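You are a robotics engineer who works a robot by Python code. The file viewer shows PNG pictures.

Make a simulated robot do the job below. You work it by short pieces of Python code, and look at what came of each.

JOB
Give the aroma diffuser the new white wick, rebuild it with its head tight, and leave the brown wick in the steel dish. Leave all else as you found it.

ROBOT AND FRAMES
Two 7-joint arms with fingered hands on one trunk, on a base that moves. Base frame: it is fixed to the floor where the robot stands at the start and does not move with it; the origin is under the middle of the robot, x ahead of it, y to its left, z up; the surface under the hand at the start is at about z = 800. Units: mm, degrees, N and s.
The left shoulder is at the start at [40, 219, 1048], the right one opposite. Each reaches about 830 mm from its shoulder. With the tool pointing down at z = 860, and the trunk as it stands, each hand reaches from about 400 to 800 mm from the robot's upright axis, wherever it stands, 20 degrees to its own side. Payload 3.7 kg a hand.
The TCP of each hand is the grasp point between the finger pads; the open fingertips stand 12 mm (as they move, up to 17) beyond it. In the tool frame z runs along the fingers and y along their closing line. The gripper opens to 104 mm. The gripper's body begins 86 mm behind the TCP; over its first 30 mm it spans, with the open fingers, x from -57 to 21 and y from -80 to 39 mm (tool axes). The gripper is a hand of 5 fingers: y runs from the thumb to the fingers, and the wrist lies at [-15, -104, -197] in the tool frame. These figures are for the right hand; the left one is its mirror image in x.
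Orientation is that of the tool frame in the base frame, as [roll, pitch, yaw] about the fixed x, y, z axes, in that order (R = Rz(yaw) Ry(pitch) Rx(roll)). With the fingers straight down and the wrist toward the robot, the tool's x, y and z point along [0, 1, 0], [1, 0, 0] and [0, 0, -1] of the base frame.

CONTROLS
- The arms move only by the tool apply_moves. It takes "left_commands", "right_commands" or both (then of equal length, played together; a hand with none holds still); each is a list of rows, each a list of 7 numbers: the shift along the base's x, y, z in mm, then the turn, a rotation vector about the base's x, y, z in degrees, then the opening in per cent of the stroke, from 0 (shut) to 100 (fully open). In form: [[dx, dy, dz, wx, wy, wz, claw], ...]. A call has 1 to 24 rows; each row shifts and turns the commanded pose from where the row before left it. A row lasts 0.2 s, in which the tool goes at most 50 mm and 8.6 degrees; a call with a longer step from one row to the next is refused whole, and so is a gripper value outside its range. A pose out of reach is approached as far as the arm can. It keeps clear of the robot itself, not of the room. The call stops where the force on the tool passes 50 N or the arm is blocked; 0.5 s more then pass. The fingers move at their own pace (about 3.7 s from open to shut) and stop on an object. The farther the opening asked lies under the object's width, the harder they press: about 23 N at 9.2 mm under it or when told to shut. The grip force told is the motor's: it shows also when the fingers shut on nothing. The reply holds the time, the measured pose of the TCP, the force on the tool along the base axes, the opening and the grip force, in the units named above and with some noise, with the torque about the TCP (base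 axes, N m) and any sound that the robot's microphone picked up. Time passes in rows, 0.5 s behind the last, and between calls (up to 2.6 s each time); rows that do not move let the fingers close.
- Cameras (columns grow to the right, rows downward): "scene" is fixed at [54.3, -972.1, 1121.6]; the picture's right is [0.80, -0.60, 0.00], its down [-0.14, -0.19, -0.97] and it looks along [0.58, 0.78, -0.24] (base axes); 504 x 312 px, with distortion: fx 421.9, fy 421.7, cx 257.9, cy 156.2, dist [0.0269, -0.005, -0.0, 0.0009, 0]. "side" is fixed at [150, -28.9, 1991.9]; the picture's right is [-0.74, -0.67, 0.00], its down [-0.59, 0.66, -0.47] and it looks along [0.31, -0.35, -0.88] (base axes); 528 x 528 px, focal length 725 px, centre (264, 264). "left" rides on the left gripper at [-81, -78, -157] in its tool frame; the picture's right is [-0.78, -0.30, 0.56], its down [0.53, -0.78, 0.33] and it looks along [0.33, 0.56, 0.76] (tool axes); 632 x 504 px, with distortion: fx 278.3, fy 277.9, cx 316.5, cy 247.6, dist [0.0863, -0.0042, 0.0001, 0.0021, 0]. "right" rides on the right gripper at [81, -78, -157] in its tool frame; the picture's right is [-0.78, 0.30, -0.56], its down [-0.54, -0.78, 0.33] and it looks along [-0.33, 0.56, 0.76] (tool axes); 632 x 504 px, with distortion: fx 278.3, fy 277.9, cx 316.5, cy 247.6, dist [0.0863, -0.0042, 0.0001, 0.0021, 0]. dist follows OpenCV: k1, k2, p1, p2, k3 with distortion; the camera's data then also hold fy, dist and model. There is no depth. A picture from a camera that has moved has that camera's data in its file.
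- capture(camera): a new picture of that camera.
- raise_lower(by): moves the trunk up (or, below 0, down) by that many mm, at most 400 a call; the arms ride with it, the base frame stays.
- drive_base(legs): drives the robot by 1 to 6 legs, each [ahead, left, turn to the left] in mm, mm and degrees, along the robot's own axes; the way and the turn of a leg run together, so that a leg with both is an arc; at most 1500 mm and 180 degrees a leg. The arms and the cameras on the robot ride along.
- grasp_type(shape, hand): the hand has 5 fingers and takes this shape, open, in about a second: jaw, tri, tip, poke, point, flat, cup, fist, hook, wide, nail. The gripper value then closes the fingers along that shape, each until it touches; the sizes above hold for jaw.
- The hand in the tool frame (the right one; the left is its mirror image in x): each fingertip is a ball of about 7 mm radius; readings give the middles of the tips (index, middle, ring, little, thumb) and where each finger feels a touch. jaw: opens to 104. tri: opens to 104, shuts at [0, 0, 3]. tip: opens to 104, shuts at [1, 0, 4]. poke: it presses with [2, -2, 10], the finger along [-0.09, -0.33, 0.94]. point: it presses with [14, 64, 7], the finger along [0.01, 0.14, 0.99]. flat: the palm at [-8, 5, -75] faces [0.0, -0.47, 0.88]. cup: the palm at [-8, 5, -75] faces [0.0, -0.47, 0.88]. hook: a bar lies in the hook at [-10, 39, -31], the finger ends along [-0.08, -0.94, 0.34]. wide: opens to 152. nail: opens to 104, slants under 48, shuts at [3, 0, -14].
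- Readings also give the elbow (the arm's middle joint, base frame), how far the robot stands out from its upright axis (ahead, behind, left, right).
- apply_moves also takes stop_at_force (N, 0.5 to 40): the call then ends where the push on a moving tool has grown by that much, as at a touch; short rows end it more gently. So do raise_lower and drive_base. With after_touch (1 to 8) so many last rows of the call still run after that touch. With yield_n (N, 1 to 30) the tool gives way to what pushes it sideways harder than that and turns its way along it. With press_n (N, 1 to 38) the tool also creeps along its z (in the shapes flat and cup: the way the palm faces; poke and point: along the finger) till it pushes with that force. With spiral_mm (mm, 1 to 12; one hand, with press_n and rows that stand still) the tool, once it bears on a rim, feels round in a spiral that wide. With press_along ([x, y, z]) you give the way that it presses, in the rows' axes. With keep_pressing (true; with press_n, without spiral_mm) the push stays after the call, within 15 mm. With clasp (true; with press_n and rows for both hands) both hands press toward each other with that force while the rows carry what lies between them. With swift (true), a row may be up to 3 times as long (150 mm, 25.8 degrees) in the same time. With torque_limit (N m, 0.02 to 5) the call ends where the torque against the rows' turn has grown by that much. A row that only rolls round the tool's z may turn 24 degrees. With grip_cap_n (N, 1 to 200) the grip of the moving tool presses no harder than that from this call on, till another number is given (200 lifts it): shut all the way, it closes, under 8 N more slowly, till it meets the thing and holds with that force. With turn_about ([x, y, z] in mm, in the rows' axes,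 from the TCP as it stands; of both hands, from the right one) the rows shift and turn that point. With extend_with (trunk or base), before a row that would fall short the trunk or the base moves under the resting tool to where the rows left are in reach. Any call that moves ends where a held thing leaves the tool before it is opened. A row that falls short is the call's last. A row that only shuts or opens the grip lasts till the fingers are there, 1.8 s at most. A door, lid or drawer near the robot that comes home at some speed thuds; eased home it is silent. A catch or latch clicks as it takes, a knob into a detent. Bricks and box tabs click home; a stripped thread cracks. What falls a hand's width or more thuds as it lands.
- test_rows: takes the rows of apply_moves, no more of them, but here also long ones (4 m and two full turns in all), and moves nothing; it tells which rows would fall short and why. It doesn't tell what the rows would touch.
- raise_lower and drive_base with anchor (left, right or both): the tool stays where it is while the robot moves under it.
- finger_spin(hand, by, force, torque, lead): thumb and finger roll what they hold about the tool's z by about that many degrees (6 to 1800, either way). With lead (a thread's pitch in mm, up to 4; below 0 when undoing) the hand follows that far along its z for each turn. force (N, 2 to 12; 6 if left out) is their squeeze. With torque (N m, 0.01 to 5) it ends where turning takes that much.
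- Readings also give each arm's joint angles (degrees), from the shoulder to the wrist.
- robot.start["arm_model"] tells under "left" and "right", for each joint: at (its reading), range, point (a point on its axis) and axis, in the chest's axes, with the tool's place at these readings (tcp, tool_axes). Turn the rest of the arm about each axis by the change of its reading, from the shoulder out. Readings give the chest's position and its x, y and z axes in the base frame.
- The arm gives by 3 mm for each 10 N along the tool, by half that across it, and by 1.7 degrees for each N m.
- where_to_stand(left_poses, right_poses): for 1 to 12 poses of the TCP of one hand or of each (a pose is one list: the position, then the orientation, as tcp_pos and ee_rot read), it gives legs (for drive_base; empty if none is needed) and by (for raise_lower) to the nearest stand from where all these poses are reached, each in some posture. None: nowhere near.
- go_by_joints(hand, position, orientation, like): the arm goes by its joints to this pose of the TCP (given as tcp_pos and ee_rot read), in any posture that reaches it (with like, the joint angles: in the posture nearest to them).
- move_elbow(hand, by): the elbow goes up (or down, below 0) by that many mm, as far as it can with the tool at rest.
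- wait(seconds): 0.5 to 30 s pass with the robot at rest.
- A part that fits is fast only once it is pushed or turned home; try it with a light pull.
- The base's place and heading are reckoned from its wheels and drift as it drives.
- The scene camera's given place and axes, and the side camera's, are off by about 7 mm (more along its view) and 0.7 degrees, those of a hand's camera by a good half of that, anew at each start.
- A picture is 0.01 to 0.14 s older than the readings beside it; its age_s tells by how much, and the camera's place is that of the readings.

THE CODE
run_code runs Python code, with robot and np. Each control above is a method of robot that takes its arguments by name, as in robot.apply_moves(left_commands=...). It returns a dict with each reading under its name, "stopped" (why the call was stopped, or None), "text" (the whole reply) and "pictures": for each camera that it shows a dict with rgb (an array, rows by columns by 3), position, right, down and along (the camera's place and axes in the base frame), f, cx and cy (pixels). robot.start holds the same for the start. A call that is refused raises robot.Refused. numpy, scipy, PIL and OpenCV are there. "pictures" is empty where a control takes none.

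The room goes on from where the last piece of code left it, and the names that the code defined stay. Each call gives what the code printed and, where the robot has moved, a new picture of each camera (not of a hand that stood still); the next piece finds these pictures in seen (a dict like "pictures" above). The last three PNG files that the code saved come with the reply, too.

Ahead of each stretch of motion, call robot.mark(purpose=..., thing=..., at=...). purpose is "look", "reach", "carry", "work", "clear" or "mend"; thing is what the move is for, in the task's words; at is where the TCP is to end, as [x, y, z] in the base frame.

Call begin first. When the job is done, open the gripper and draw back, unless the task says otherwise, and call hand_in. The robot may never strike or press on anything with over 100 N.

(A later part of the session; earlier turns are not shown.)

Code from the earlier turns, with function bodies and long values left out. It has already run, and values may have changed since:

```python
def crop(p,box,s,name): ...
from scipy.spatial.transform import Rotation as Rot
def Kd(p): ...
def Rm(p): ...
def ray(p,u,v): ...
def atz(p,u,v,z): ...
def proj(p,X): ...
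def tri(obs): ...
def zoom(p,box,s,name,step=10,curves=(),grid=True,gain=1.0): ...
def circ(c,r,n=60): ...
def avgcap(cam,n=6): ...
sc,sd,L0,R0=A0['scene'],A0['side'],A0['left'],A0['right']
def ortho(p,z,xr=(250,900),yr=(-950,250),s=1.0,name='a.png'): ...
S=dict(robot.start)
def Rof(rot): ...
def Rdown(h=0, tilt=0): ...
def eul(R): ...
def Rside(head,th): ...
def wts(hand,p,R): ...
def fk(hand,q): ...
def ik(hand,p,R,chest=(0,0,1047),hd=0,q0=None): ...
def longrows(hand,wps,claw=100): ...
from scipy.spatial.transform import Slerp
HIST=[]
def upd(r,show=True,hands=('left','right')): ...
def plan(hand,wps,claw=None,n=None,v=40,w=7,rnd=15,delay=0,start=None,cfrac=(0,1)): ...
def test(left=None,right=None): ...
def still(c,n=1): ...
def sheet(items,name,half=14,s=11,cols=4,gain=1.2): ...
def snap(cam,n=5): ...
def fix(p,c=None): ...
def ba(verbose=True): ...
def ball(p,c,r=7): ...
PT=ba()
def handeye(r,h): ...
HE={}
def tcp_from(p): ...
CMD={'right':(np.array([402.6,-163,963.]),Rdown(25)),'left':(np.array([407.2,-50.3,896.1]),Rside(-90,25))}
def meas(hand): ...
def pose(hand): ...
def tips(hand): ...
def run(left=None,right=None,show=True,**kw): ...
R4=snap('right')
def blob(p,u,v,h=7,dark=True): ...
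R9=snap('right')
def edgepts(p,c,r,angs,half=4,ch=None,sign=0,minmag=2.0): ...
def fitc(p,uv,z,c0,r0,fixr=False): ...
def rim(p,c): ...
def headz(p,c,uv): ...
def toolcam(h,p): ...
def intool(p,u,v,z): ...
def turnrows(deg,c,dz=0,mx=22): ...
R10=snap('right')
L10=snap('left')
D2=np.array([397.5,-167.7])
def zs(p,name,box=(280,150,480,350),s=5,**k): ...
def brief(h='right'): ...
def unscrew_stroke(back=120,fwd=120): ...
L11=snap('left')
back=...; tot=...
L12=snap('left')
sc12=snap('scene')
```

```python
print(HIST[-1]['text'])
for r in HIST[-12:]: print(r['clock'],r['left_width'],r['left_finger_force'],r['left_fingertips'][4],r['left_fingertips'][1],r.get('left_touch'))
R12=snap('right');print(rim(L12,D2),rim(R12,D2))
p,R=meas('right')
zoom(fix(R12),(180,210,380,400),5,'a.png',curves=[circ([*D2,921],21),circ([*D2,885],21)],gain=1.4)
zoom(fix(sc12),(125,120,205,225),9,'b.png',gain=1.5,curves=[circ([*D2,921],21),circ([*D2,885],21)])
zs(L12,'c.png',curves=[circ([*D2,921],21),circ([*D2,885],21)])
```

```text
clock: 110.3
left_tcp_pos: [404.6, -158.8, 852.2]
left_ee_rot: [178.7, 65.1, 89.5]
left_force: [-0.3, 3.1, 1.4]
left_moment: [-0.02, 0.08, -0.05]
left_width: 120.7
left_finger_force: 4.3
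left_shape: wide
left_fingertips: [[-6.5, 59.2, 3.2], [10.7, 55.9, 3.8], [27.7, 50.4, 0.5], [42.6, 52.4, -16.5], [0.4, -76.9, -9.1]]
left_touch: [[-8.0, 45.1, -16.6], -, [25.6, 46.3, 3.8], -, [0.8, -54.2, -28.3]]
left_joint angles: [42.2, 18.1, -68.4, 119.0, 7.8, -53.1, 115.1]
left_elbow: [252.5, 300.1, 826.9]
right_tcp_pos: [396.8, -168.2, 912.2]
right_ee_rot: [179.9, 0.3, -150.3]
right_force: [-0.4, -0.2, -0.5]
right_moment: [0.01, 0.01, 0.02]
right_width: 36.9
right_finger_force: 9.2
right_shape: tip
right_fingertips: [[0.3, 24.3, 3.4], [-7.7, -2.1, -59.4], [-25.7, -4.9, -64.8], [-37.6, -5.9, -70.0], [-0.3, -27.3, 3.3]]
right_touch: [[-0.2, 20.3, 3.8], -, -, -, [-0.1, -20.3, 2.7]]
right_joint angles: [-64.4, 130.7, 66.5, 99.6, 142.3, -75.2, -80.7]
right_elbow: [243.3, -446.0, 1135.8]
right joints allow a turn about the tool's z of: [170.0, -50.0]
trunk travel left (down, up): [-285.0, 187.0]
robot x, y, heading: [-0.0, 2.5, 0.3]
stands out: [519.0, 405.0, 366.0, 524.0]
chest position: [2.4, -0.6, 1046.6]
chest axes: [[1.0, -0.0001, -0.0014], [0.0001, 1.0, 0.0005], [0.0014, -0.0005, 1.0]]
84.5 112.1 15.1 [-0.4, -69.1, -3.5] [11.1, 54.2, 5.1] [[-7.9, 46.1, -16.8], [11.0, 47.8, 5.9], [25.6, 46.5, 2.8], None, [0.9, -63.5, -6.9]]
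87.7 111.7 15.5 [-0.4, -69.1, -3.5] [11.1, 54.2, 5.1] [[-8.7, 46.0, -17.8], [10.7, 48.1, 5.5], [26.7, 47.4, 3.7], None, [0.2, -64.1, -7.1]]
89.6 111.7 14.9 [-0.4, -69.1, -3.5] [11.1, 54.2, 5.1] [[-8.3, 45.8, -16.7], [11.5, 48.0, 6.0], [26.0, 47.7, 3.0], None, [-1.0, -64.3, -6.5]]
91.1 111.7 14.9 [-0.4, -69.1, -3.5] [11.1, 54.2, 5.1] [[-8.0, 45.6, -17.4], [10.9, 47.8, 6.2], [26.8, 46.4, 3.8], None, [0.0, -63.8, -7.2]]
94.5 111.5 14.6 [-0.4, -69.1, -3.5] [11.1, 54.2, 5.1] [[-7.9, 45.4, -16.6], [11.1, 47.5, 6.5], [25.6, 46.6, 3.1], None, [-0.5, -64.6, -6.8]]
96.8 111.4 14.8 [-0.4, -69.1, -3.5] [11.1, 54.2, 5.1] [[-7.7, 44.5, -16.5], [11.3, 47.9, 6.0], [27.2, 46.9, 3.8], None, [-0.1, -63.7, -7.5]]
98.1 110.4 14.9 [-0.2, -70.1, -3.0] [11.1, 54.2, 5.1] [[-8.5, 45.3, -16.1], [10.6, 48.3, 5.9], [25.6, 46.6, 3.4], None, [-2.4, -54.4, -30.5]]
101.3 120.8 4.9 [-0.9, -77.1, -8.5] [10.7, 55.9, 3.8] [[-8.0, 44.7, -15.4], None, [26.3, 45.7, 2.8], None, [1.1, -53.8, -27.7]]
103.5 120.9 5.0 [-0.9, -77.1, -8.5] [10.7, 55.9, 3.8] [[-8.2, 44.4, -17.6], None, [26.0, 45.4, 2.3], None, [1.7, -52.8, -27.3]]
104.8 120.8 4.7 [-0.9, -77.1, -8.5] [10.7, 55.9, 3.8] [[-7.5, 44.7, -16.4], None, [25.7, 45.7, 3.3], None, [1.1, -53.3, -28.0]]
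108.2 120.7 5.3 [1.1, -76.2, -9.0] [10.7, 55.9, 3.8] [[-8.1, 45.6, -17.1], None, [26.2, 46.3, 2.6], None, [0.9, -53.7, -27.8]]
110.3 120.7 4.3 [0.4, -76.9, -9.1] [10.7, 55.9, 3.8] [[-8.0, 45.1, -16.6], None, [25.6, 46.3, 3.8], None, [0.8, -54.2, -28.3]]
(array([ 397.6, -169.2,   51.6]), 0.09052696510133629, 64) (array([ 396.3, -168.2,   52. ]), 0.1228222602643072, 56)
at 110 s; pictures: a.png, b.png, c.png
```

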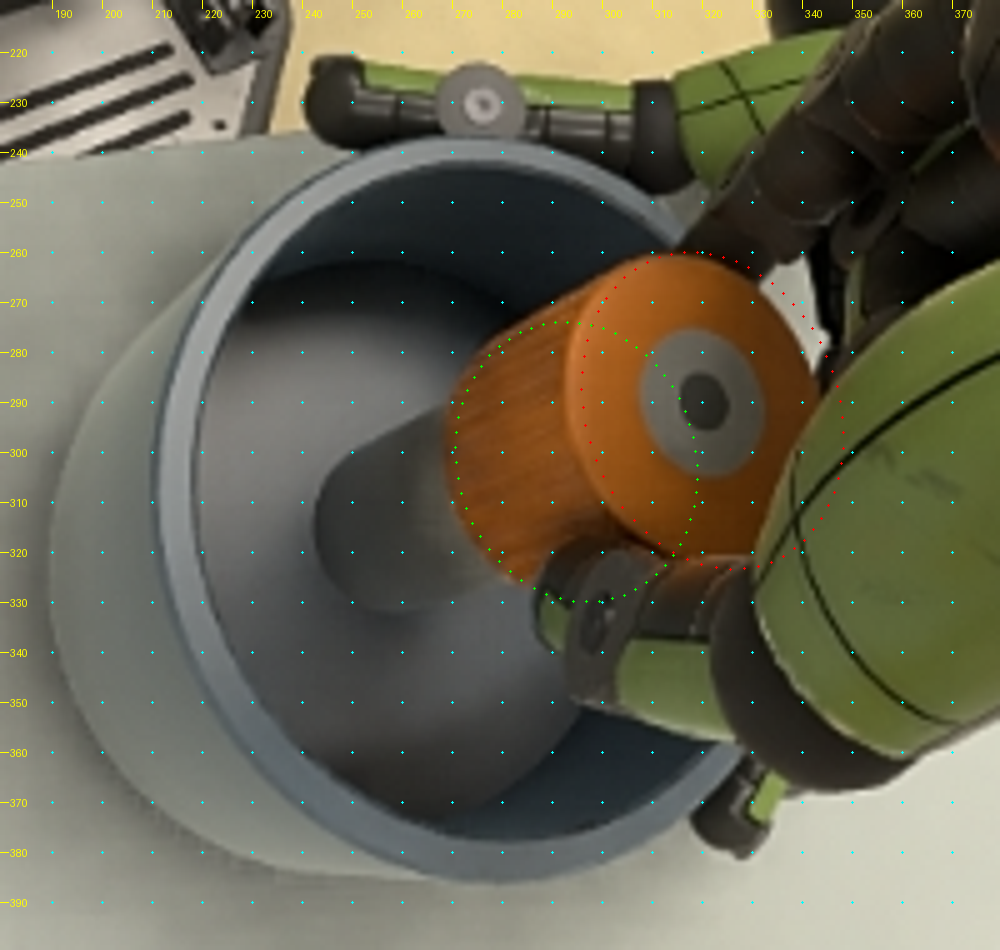

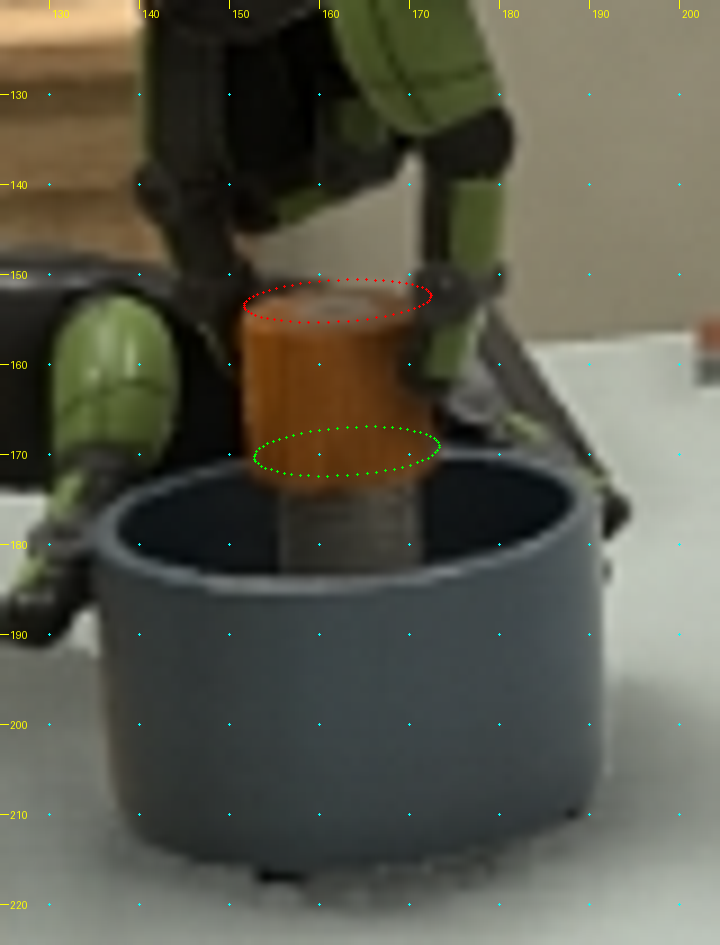

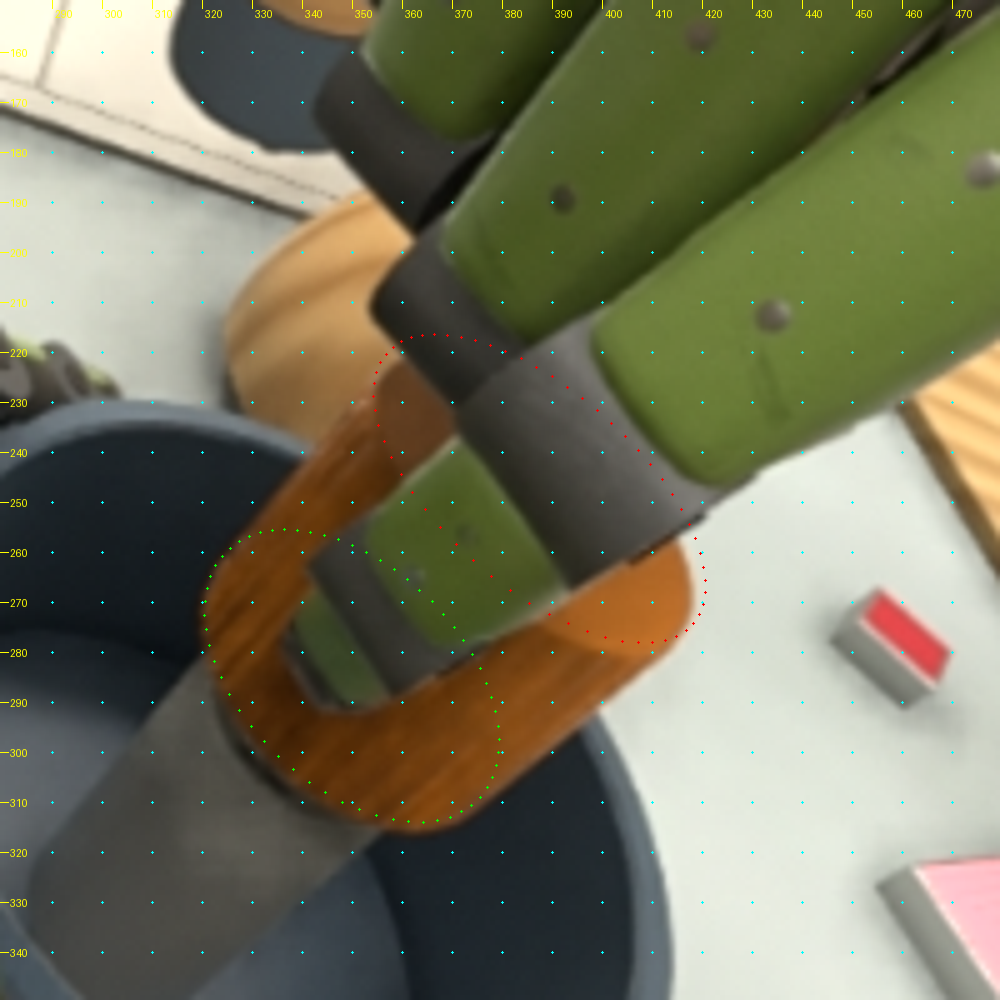

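```python
CMD['right']=(np.array([397.1,-167.9,912.2]),Rdown(119.7))
HP=np.array([385,-300.])
robot.mark(purpose='carry',thing='diffuser head (lift off and set aside)',at=[385,-300,830])
r=run(right=[[0,0,5,0,0,0,25]]*3,stop_at_force=4,show=False);brief()
if not r['stopped']:
    rr=plan('right',[([397.1,-167.9,972],Rdown(119.7)),([*HP,962],Rdown(62)),([*HP,842],Rdown(50))],rnd=10,v=32)
    if test(right=rr): run(right=rr)
L13=snap('left');zs(L13,'a.png');sc13=snap('scene');zoom(sc13,(125,120,255,260),7,'b.png',gain=1.5);R13=snap('right');sd13=snap('side')
```

```text
111.4 [ 395.9 -167.1  926.1] [ 180.     0.1 -150.4] F [-1.1, -0.5, -1.2] M [0.0, 0.03, 0.01] w 36.9 | L [-0.9, 4.1, 1.2] [-0.01, 0.08, -0.05] None []
18 every row is in reach
right fingertips at the last pose, as now bent (base frame): [[400.0, -282.0, 838.0], [389.0, -306.0, 901.0], [401.0, -320.0, 907.0], [409.0, -328.0, 912.0], [367.0, -321.0, 839.0]]
clock: 116.2
right_tcp_pos: [383.8, -301.0, 842.2]
right_ee_rot: [-179.8, -0.1, 140.2]
right_force: [-0.3, 0.0, -0.4]
right_moment: [0.01, 0.0, 0.0]
right_width: 36.7
right_finger_force: 9.2
right_shape: tip
right_fingertips: [[0.3, 24.3, 3.4], [-7.7, -2.1, -59.4], [-25.7, -4.9, -64.8], [-37.6, -5.9, -70.0], [-0.3, -27.3, 3.3]]
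right_touch: [[0.8, 19.6, 3.9], -, -, -, [0.4, -20.9, 3.2]]
right_joint angles: [-43.5, 94.0, 40.1, 121.2, 103.2, -50.6, -21.3]
right_elbow: [74.2, -533.1, 1061.5]
right joints allow a turn about the tool's z of: [160.0, -170.0]
--
at 116 s; pictures: scene, right, side, a.png, b.png
```

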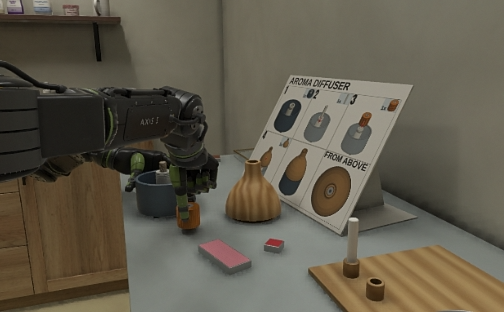

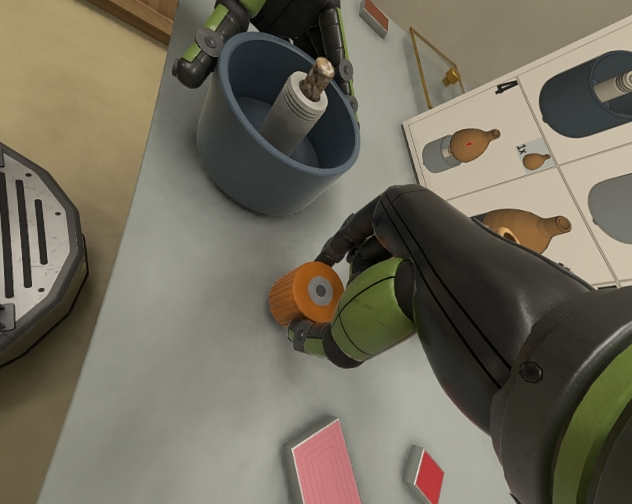

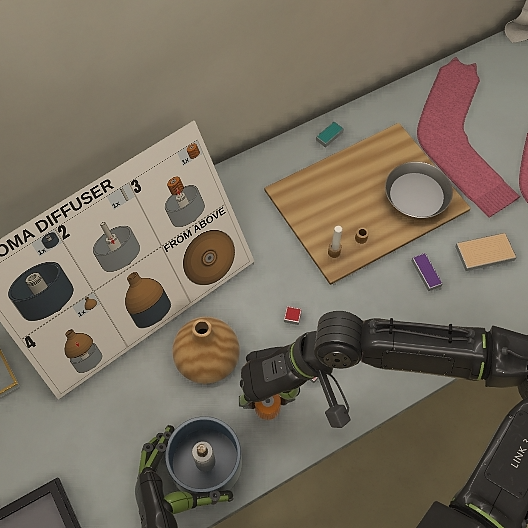

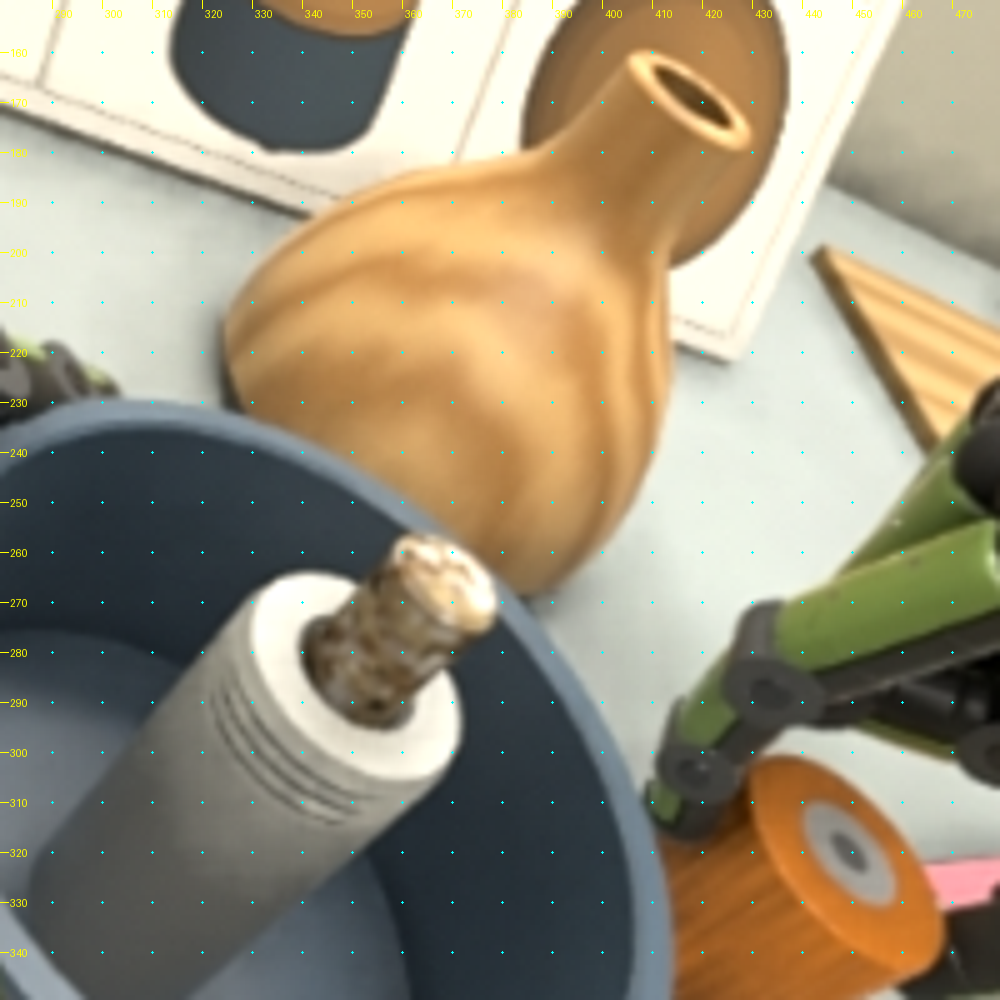

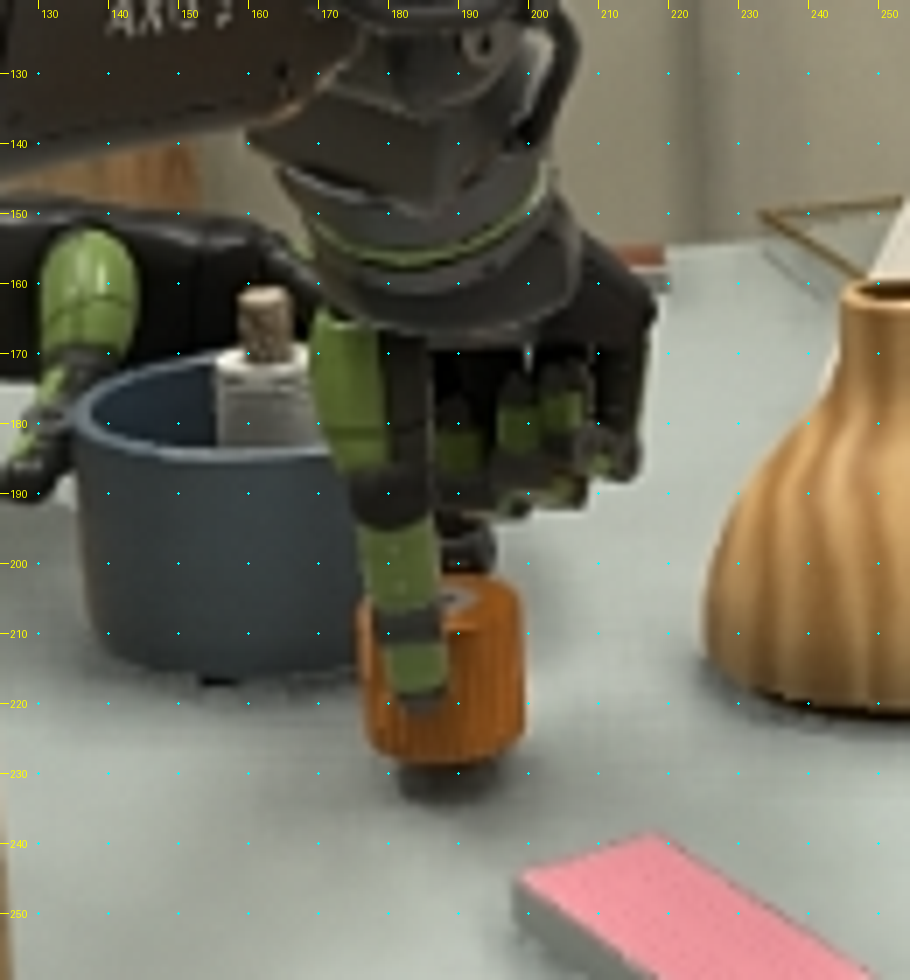

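```python
r=run(right=[[0,0,-d,0,0,0,25] for d in(4,3,2,2,2,2,2,2)],stop_at_force=3,show=False);brief()
HPZ=S['right_tcp_pos'][2];CMD['right']=(np.array([*HP,HPZ]),Rdown(50))
R14=snap('right');L14=snap('left')
x=rim(L13,D2);print(x,rim(L14,D2))
zoom(fix(R13),(260,40,360,140),9,'a.png',curves=[circ([397,-169,900],7),circ([397,-169,883],15.5)],gain=1.3)
zs(L13,'b.png',(315,245,395,325),11,curves=[circ([*x[0][:2],900],7),circ([*x[0][:2],883],15.5),circ([*x[0][:2],883],7.7)])
print(tri([(fix(L13),368.5,266.3),(fix(R13),325,66),(fix(sc13),162.3,161.7)]))
```

```text
sync right cmd [ 385. -300.  823.] meas [ 385.7 -300.9  827.4] stopped in row 8 (right hand): the force on the tool changed by as much as was asked; the commanded pose now lies on the row's line, as far along as the tool got
118.2 [ 385.7 -300.9  827.4] [-179.8    0.   140.2] F [0.6, -0.2, 1.5] M [-0.02, 0.03, -0.02] w 37.0 | L [1.3, 1.5, 0.3] [-0.01, 0.06, -0.04] stopped in row 8 (right hand): the force on the tool changed by as much as was asked; the commanded pose now lies on the row's line, as far along as the tool got []
(array([ 397.4, -169. ,   51.6]), 0.10344324987640618, 89) (array([ 397.3, -169. ,   51.6]), 0.10568606192210694, 89)
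(array([ 396.3, -167.7,  902.3]), [0.6839503932146306, 1.1226798449868978, 0.5198324247368212])
at 118 s; pictures: scene, right, side, a.png, b.png
```

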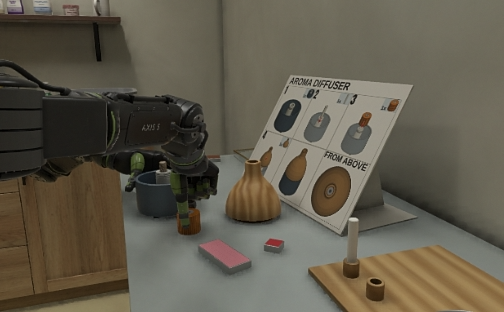

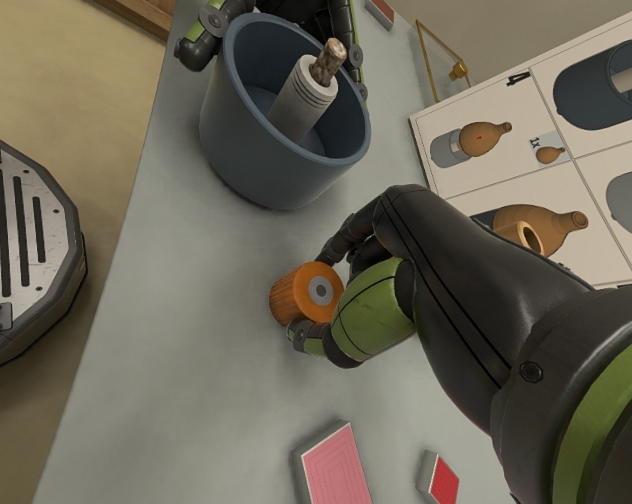

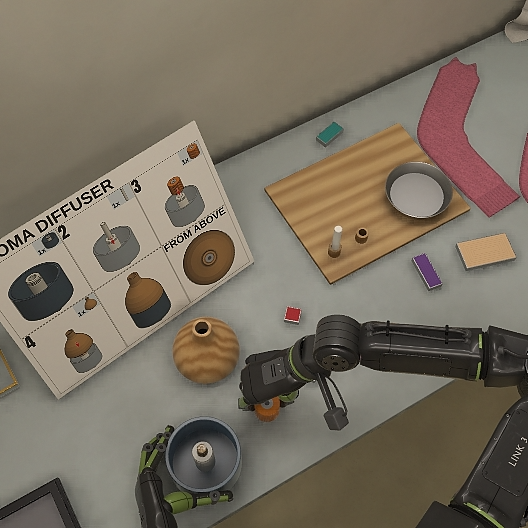

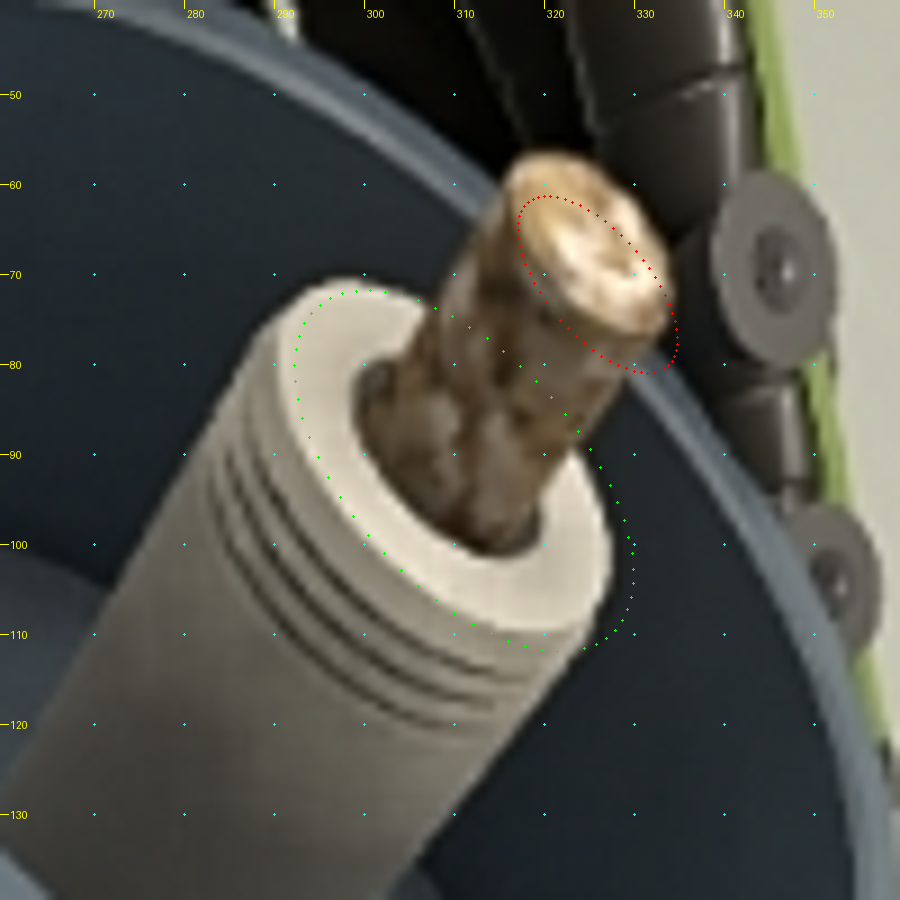

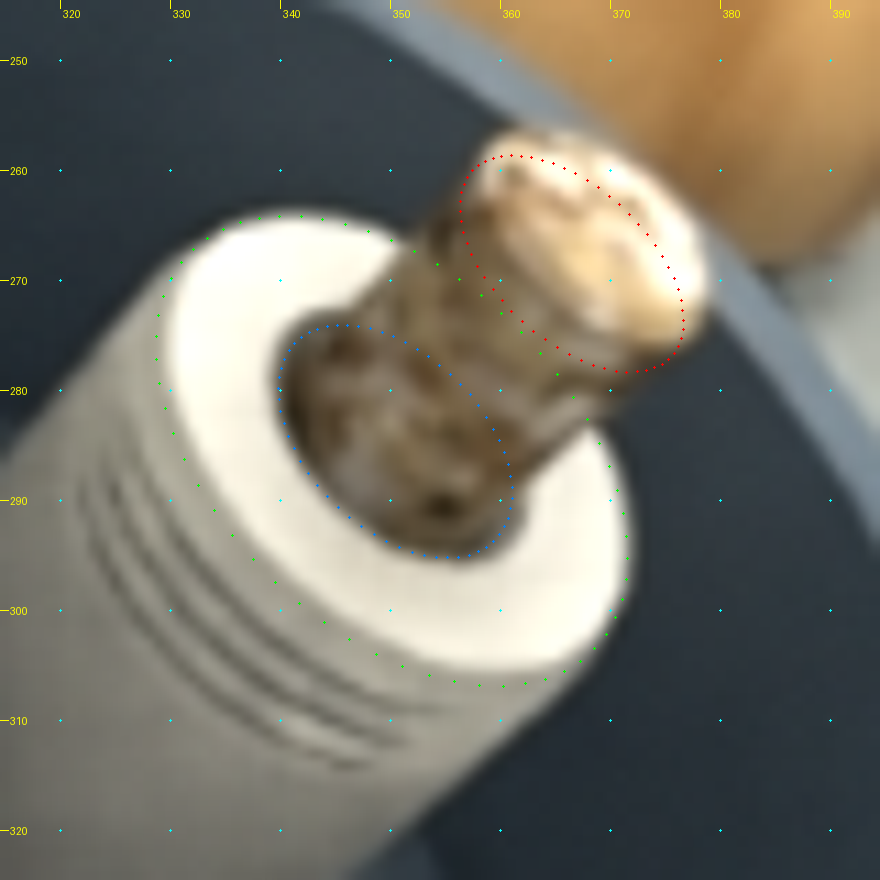

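```python
D3=np.array([396.9,-168.3])
robot.mark(purpose='clear',thing='diffuser head',at=[385,-300,900])
run(right=still(54,1),show=False)
R15=snap('right');L15=snap('left')
robot.mark(purpose='reach',thing='brown wick',at=[*map(float,D3),897.5])
rr=plan('right',[([*HP,900],Rdown(50)),([391,-240,940],Rdown(40)),([*D3,942],Rdown(30)),([*D3,897.5],Rdown(30))],rnd=10,v=32,claw=30,cfrac=(.35,.8))
if test(right=rr): run(right=rr)
R16=snap('right');L16=snap('left')
q=fix(R16);zoom(q,(260,230,370,360),8,'a.png',curves=[circ([*D3,902],7),circ([*D3,883.3],15)]+[ball(q,c) for c in tips('right')[[0,4]]],gain=1.3)
q=fix(L16);zs(L16,'b.png',(300,210,420,330),8,curves=[circ([*D3,902],7),circ([*D3,883.3],15)]+[ball(q,c) for c in tips('right')[[0,4]]])
```

```text
11 every row is in reach
right fingertips at the last pose, as now bent (base frame): [[427.0, -151.0, 894.0], [397.0, -177.0, 946.0], [403.0, -193.0, 954.0], [408.0, -204.0, 961.0], [364.0, -187.0, 895.0]]
clock: 122.4
right_tcp_pos: [397.4, -168.8, 898.6]
right_ee_rot: [-179.7, 0.1, 120.0]
right_force: [0.7, 0.0, 0.7]
right_moment: [0.03, -0.01, 0.0]
right_width: 30.7
right_finger_force: 0.0
right_shape: tip
right_fingertips: [[0.4, 21.7, 4.2], [-8.6, -4.0, -47.0], [-23.1, -7.6, -55.4], [-36.8, -8.7, -62.4], [-0.7, -23.1, 3.5]]
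right_joint angles: [-40.8, 123.6, 44.4, 133.6, 78.7, -44.2, 49.9]
right_elbow: [172.7, -473.1, 1180.9]
right joints allow a turn about the tool's z of: [80.0, -130.0]
--
at 122 s; pictures: scene, right, side, a.png, b.png
```

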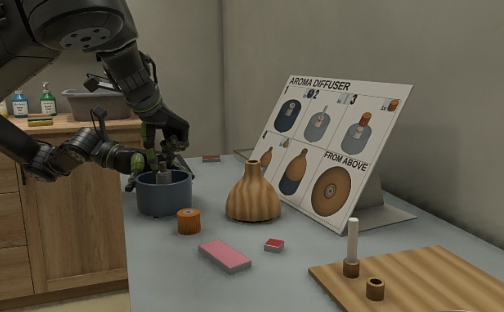

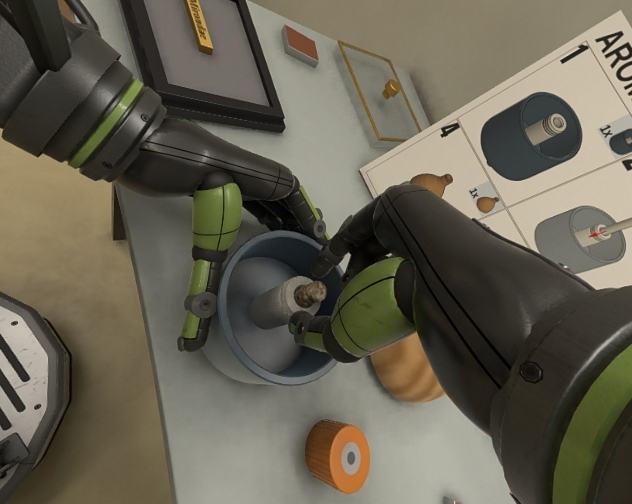

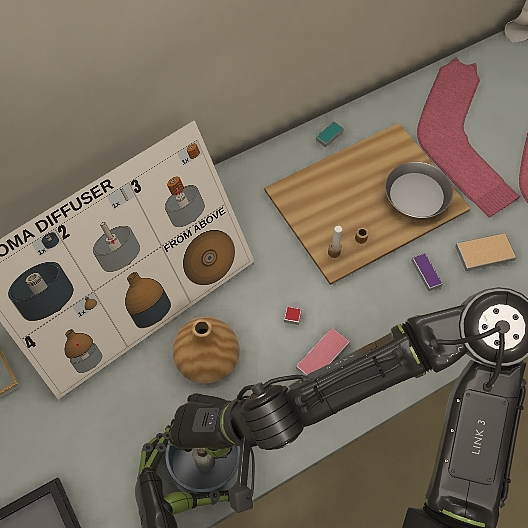

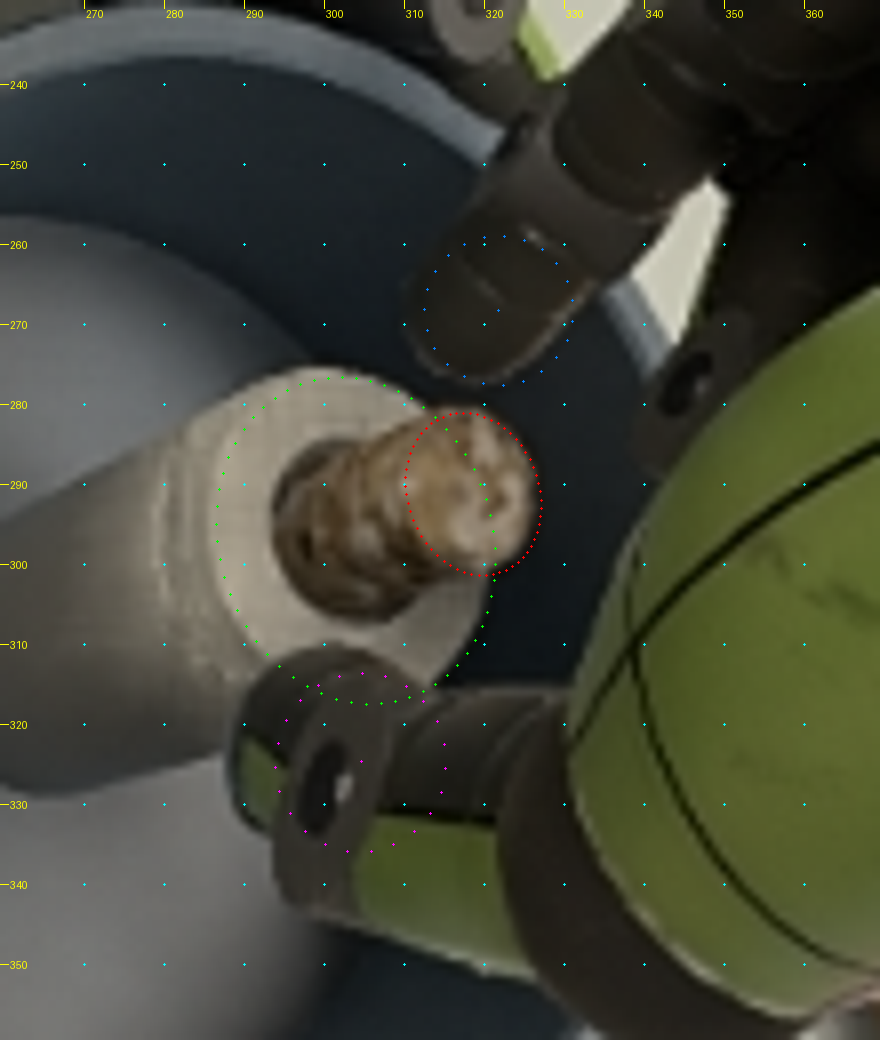

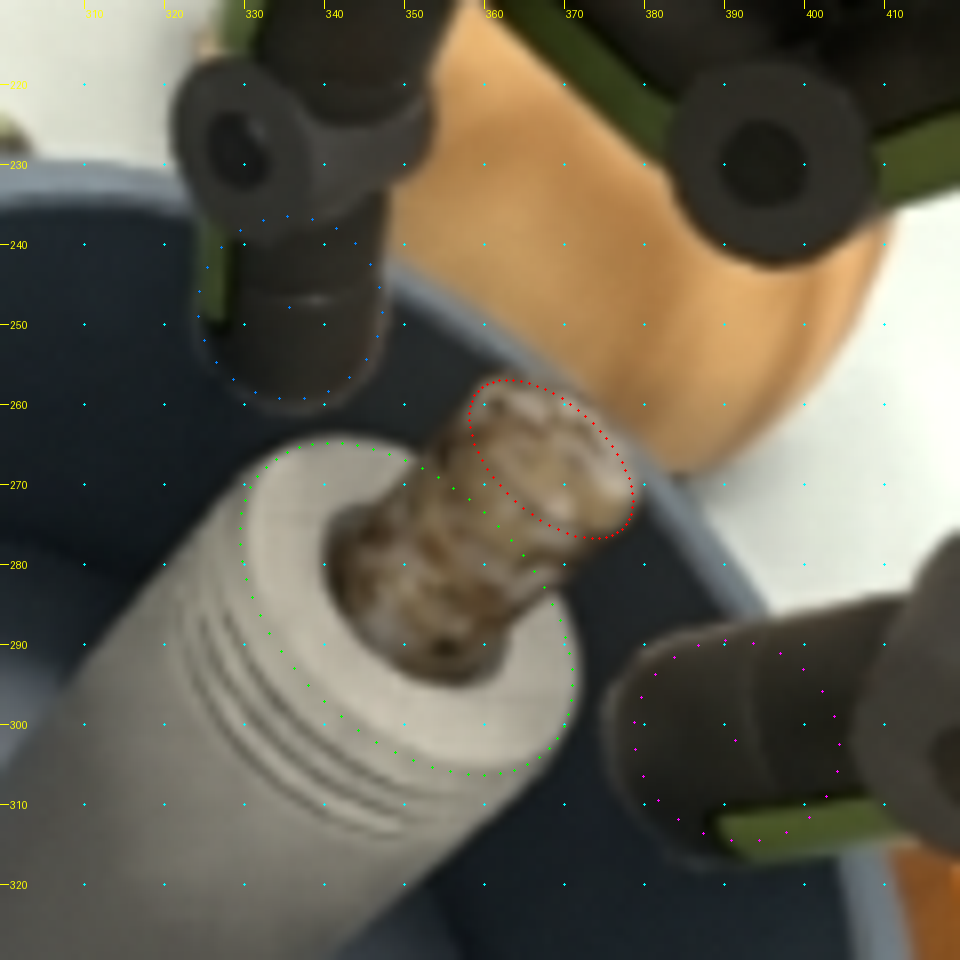

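```python
print('post in tool',intool(R16,302.8,295.6,14.5))
run(right=still(0,1)+still(0,1),grip_cap_n=8)
R17=snap('right');L17=snap('left')
zoom(fix(L17),(490,220,632,340),7,'a.png',gain=1.3,curves=[circ([448,-803,838],59),circ([448,-803,810],48),circ(PT['wick'],7)])
zoom(fix(sd),(370,150,470,230),10,'b.png',curves=[circ([448,-803,838],59),circ([448,-803,810],48)])
zoom(fix(R17),(260,230,370,360),8,'c.png',gain=1.3)
```

```text
post in tool [ 0.3  0.3 14.5]
clock: 124.3
right_tcp_pos: [397.4, -168.9, 898.9]
right_ee_rot: [-179.7, 0.1, 120.0]
right_force: [0.3, -1.2, -0.1]
right_mean force: [0.03, -0.09, 0.09]
right_moment: [0.0, -0.01, -0.03]
right_width: 9.7
right_finger_force: 8.1
right_shape: tip
right_fingertips: [[0.9, 11.9, 4.3], [-7.8, -2.8, -54.2], [-25.0, -7.2, -62.2], [-36.3, -8.0, -67.3], [-0.3, -11.7, 3.3]]
right_touch: [[-0.1, 8.1, 4.6], -, -, -, [0.2, -5.8, 3.4]]
right_joint angles: [-40.8, 123.5, 44.5, 133.6, 78.7, -44.2, 49.8]
right_elbow: [172.7, -473.1, 1180.9]
right joints allow a turn about the tool's z of: [80.0, -130.0]
--
at 124 s; pictures: scene, right, side, a.png, b.png, c.png
```

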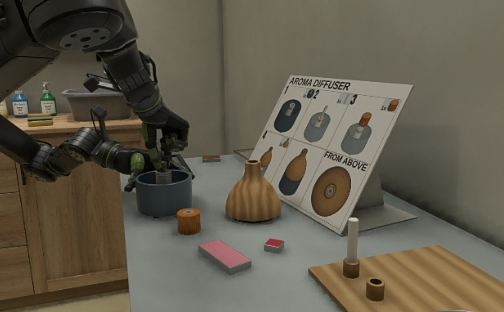

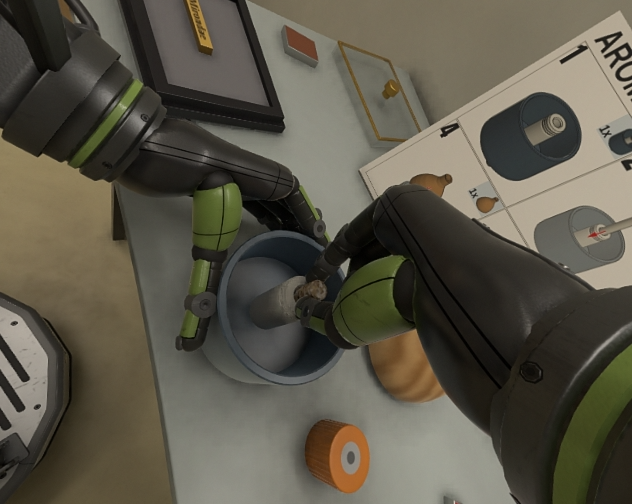

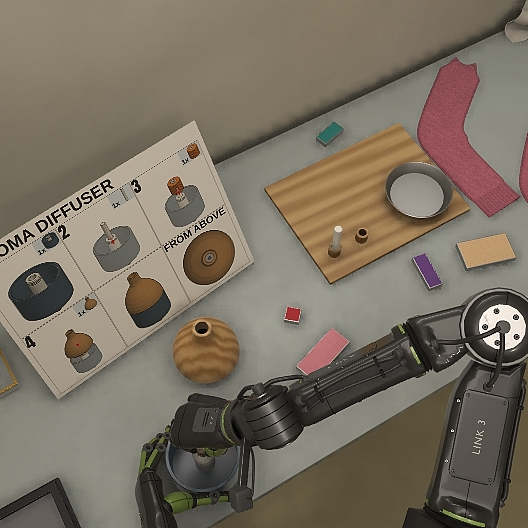

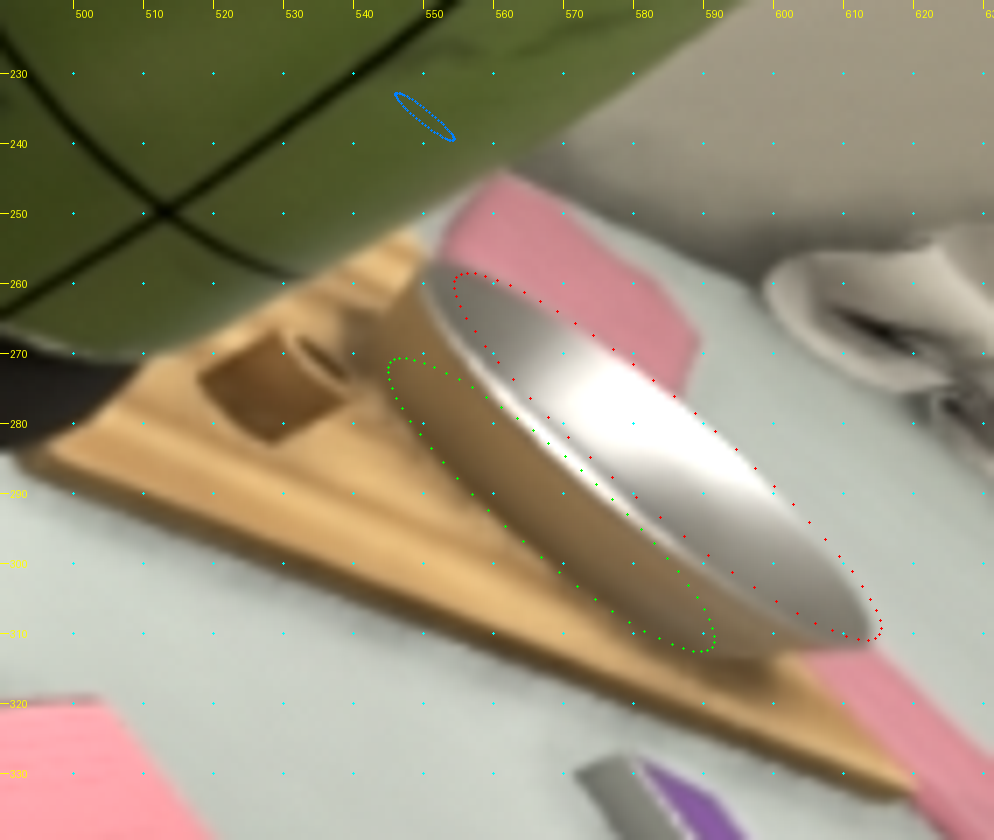

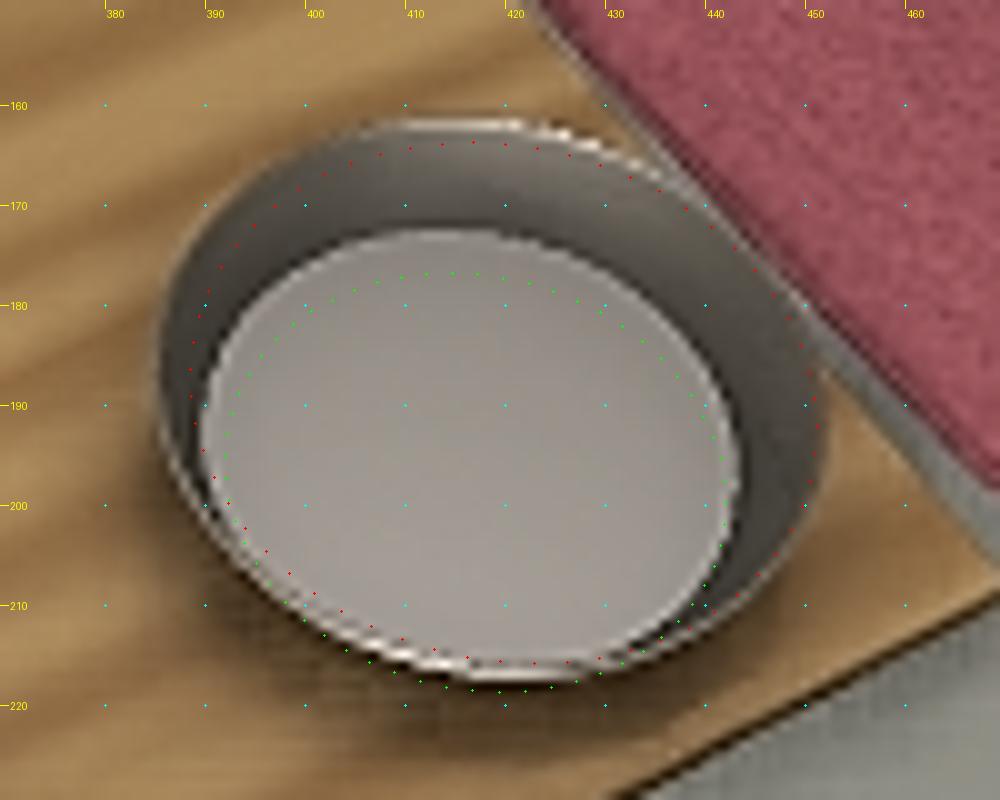

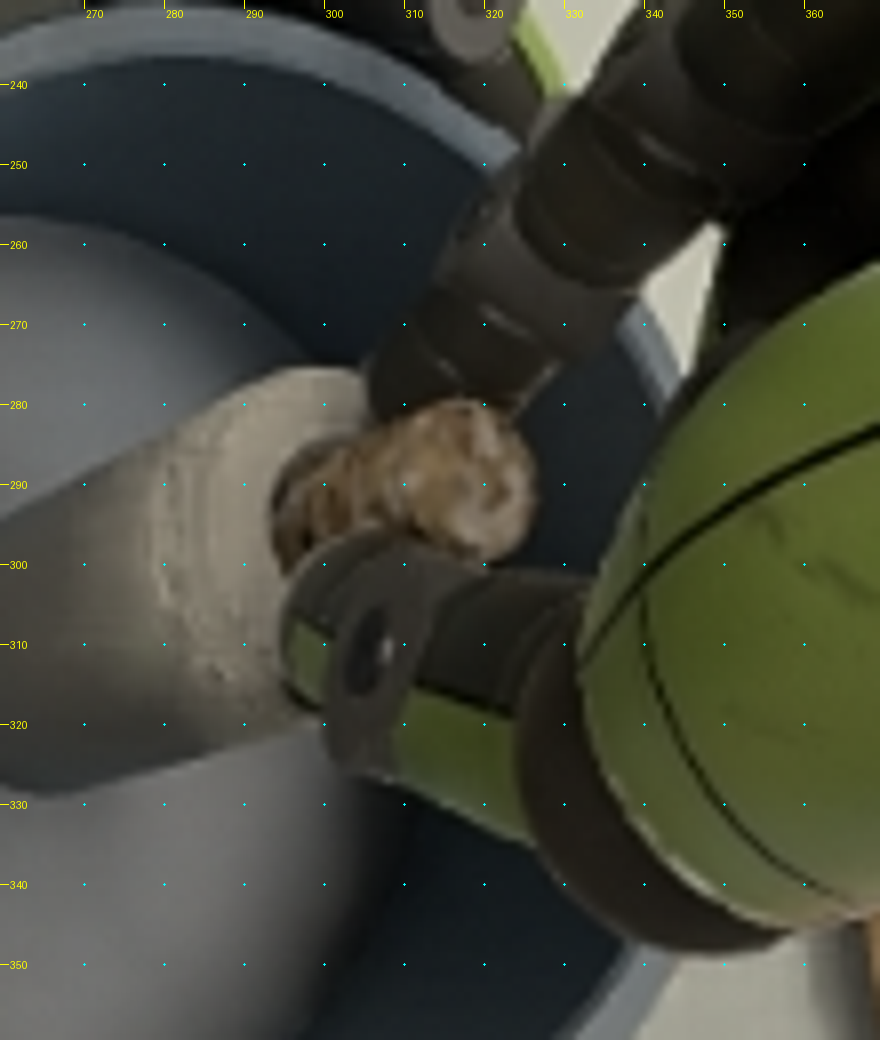

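```python
DISH=np.array([451,-803.])
def Rlay(h,t): return Rdown(h)*Rot.from_euler('y',t,degrees=True)
for h in(-70,-80,-90):
    Rl=Rlay(h,58);z=Rl.apply([0,0,1]);pe=np.r_[DISH-39*z[:2],876]
    up=plan('right',[([*D3,1000],None)],v=22)
    rr=plan('right',[([410,-560,1010],Slerp([0,1],Rot.concatenate([Rdown(30),Rl]))(.65)),([*pe[:2],950],Rl),(pe,Rl)],start=(np.r_[D3,1000],Rdown(30)),v=47,w=8,rnd=25)
    print(h,z,pe,len(up),len(rr),np.abs(np.array(rr)).max(0),pe+Rl.apply([-15,-104,-197]))
    print(robot.test_rows(right_commands=longrows('right',[([*D3,1000],Rdown(30)),([410,-560,1010],Slerp([0,1],Rot.concatenate([Rdown(30),Rl]))(.65)),([*pe[:2],950],Rl),(pe-[0,0,20],Rl),([*pe[:2],950],Rl),([490,-602,950],Rdown(-35)),([490,-602,890],Rdown(-35)),([490,-602,1010],Rdown(-35)),([*D3,1010],Rdown(30)),([*D3,898],Rdown(30))],0))['text'])
```

```text
-70 [ 0.8  0.3 -0.5] [ 419.9 -814.3  876. ] 7 22 [ 1.7 42.8 22.6  4.1  1.5  6.1  0. ] [ 219.9 -776.4  967.7]
every row is in reach
right fingertips at the last pose, as now bent (base frame): [[406.0, -161.0, 895.0], [397.0, -177.0, 953.0], [403.0, -193.0, 961.0], [407.0, -203.0, 966.0], [386.0, -174.0, 896.0]]
-80 [ 0.8  0.1 -0.5] [ 418.4 -808.7  876. ] 7 22 [ 1.5 44.2 22.7  3.9  1.8  6.4  0. ] [ 228.  -736.7  967.7]
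every row is in reach
right fingertips at the last pose, as now bent (base frame): [[406.0, -161.0, 895.0], [397.0, -177.0, 953.0], [403.0, -193.0, 961.0], [407.0, -203.0, 966.0], [386.0, -174.0, 896.0]]
-90 [ 0.8 -0.  -0.5] [ 417.9 -803.   876. ] 7 23 [ 1.4 42.1 22.5  3.6  2.1  6.6  0. ] [ 242.9 -699.   967.7]
every row is in reach
right fingertips at the last pose, as now bent (base frame): [[406.0, -161.0, 895.0], [397.0, -177.0, 953.0], [403.0, -193.0, 961.0], [407.0, -203.0, 966.0], [386.0, -174.0, 896.0]]
at 124 s; pictures: scene, side
```

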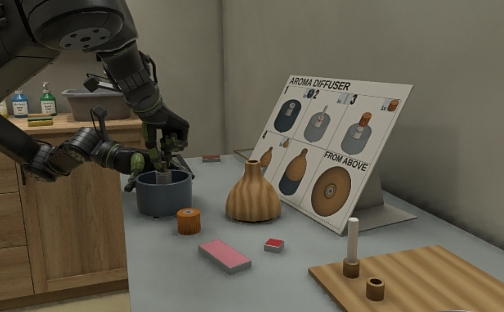

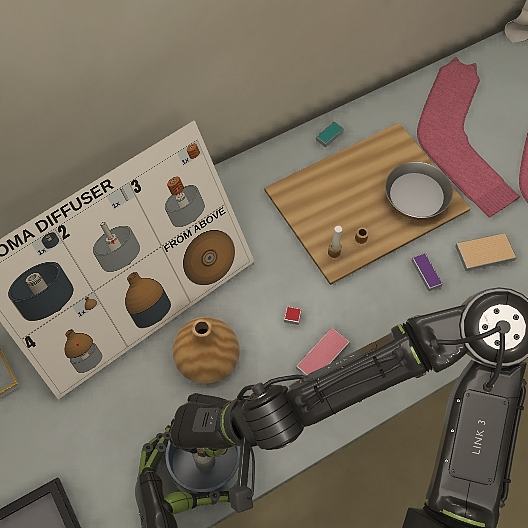

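```python
Rl=Rlay(-85,58);z=Rl.apply([0,0,1]);pe=np.r_[DISH-36*z[:2],878]
robot.mark(purpose='carry',thing='brown wick (to the steel dish)',at=[float(pe[0]),float(pe[1]),858])
run(right=plan('right',[([*D3,1000],None)],v=17))
R18=snap('right');L18=snap('left');sc18=snap('scene')
p,R=meas('right')
cv=[circ(p+[0,0,4],7),circ(p-[0,0,80],7),circ([*D3,883.3],8)]
zs(L18,'a.png',(300,100,560,330),4,curves=cv);zoom(fix(R18),(230,250,350,350),8,'b.png',gain=1.3,curves=cv);zoom(fix(sc18),(125,100,205,200),9,'c.png',gain=1.5,curves=cv)
```

```text
clock: 126.3
right_tcp_pos: [394.8, -169.4, 1001.2]
right_ee_rot: [-179.7, 0.1, 120.0]
right_force: [1.1, 0.0, 0.7]
right_moment: [0.01, -0.05, -0.02]
right_width: 9.7
right_finger_force: 7.9
right_shape: tip
right_fingertips: [[0.9, 11.9, 4.3], [-7.8, -2.9, -58.4], [-25.1, -3.9, -66.2], [-36.8, -5.8, -70.8], [-0.3, -11.7, 3.3]]
right_touch: [[1.0, 8.5, 3.9], -, -, -, [-0.2, -5.9, 3.4]]
right_joint angles: [-29.5, 124.2, 52.6, 126.1, 103.5, -54.6, 35.5]
right_elbow: [147.0, -473.7, 1209.7]
right joints allow a turn about the tool's z of: [80.0, -130.0]
--
at 126 s; pictures: scene, right, side, a.png, b.png, c.png
```

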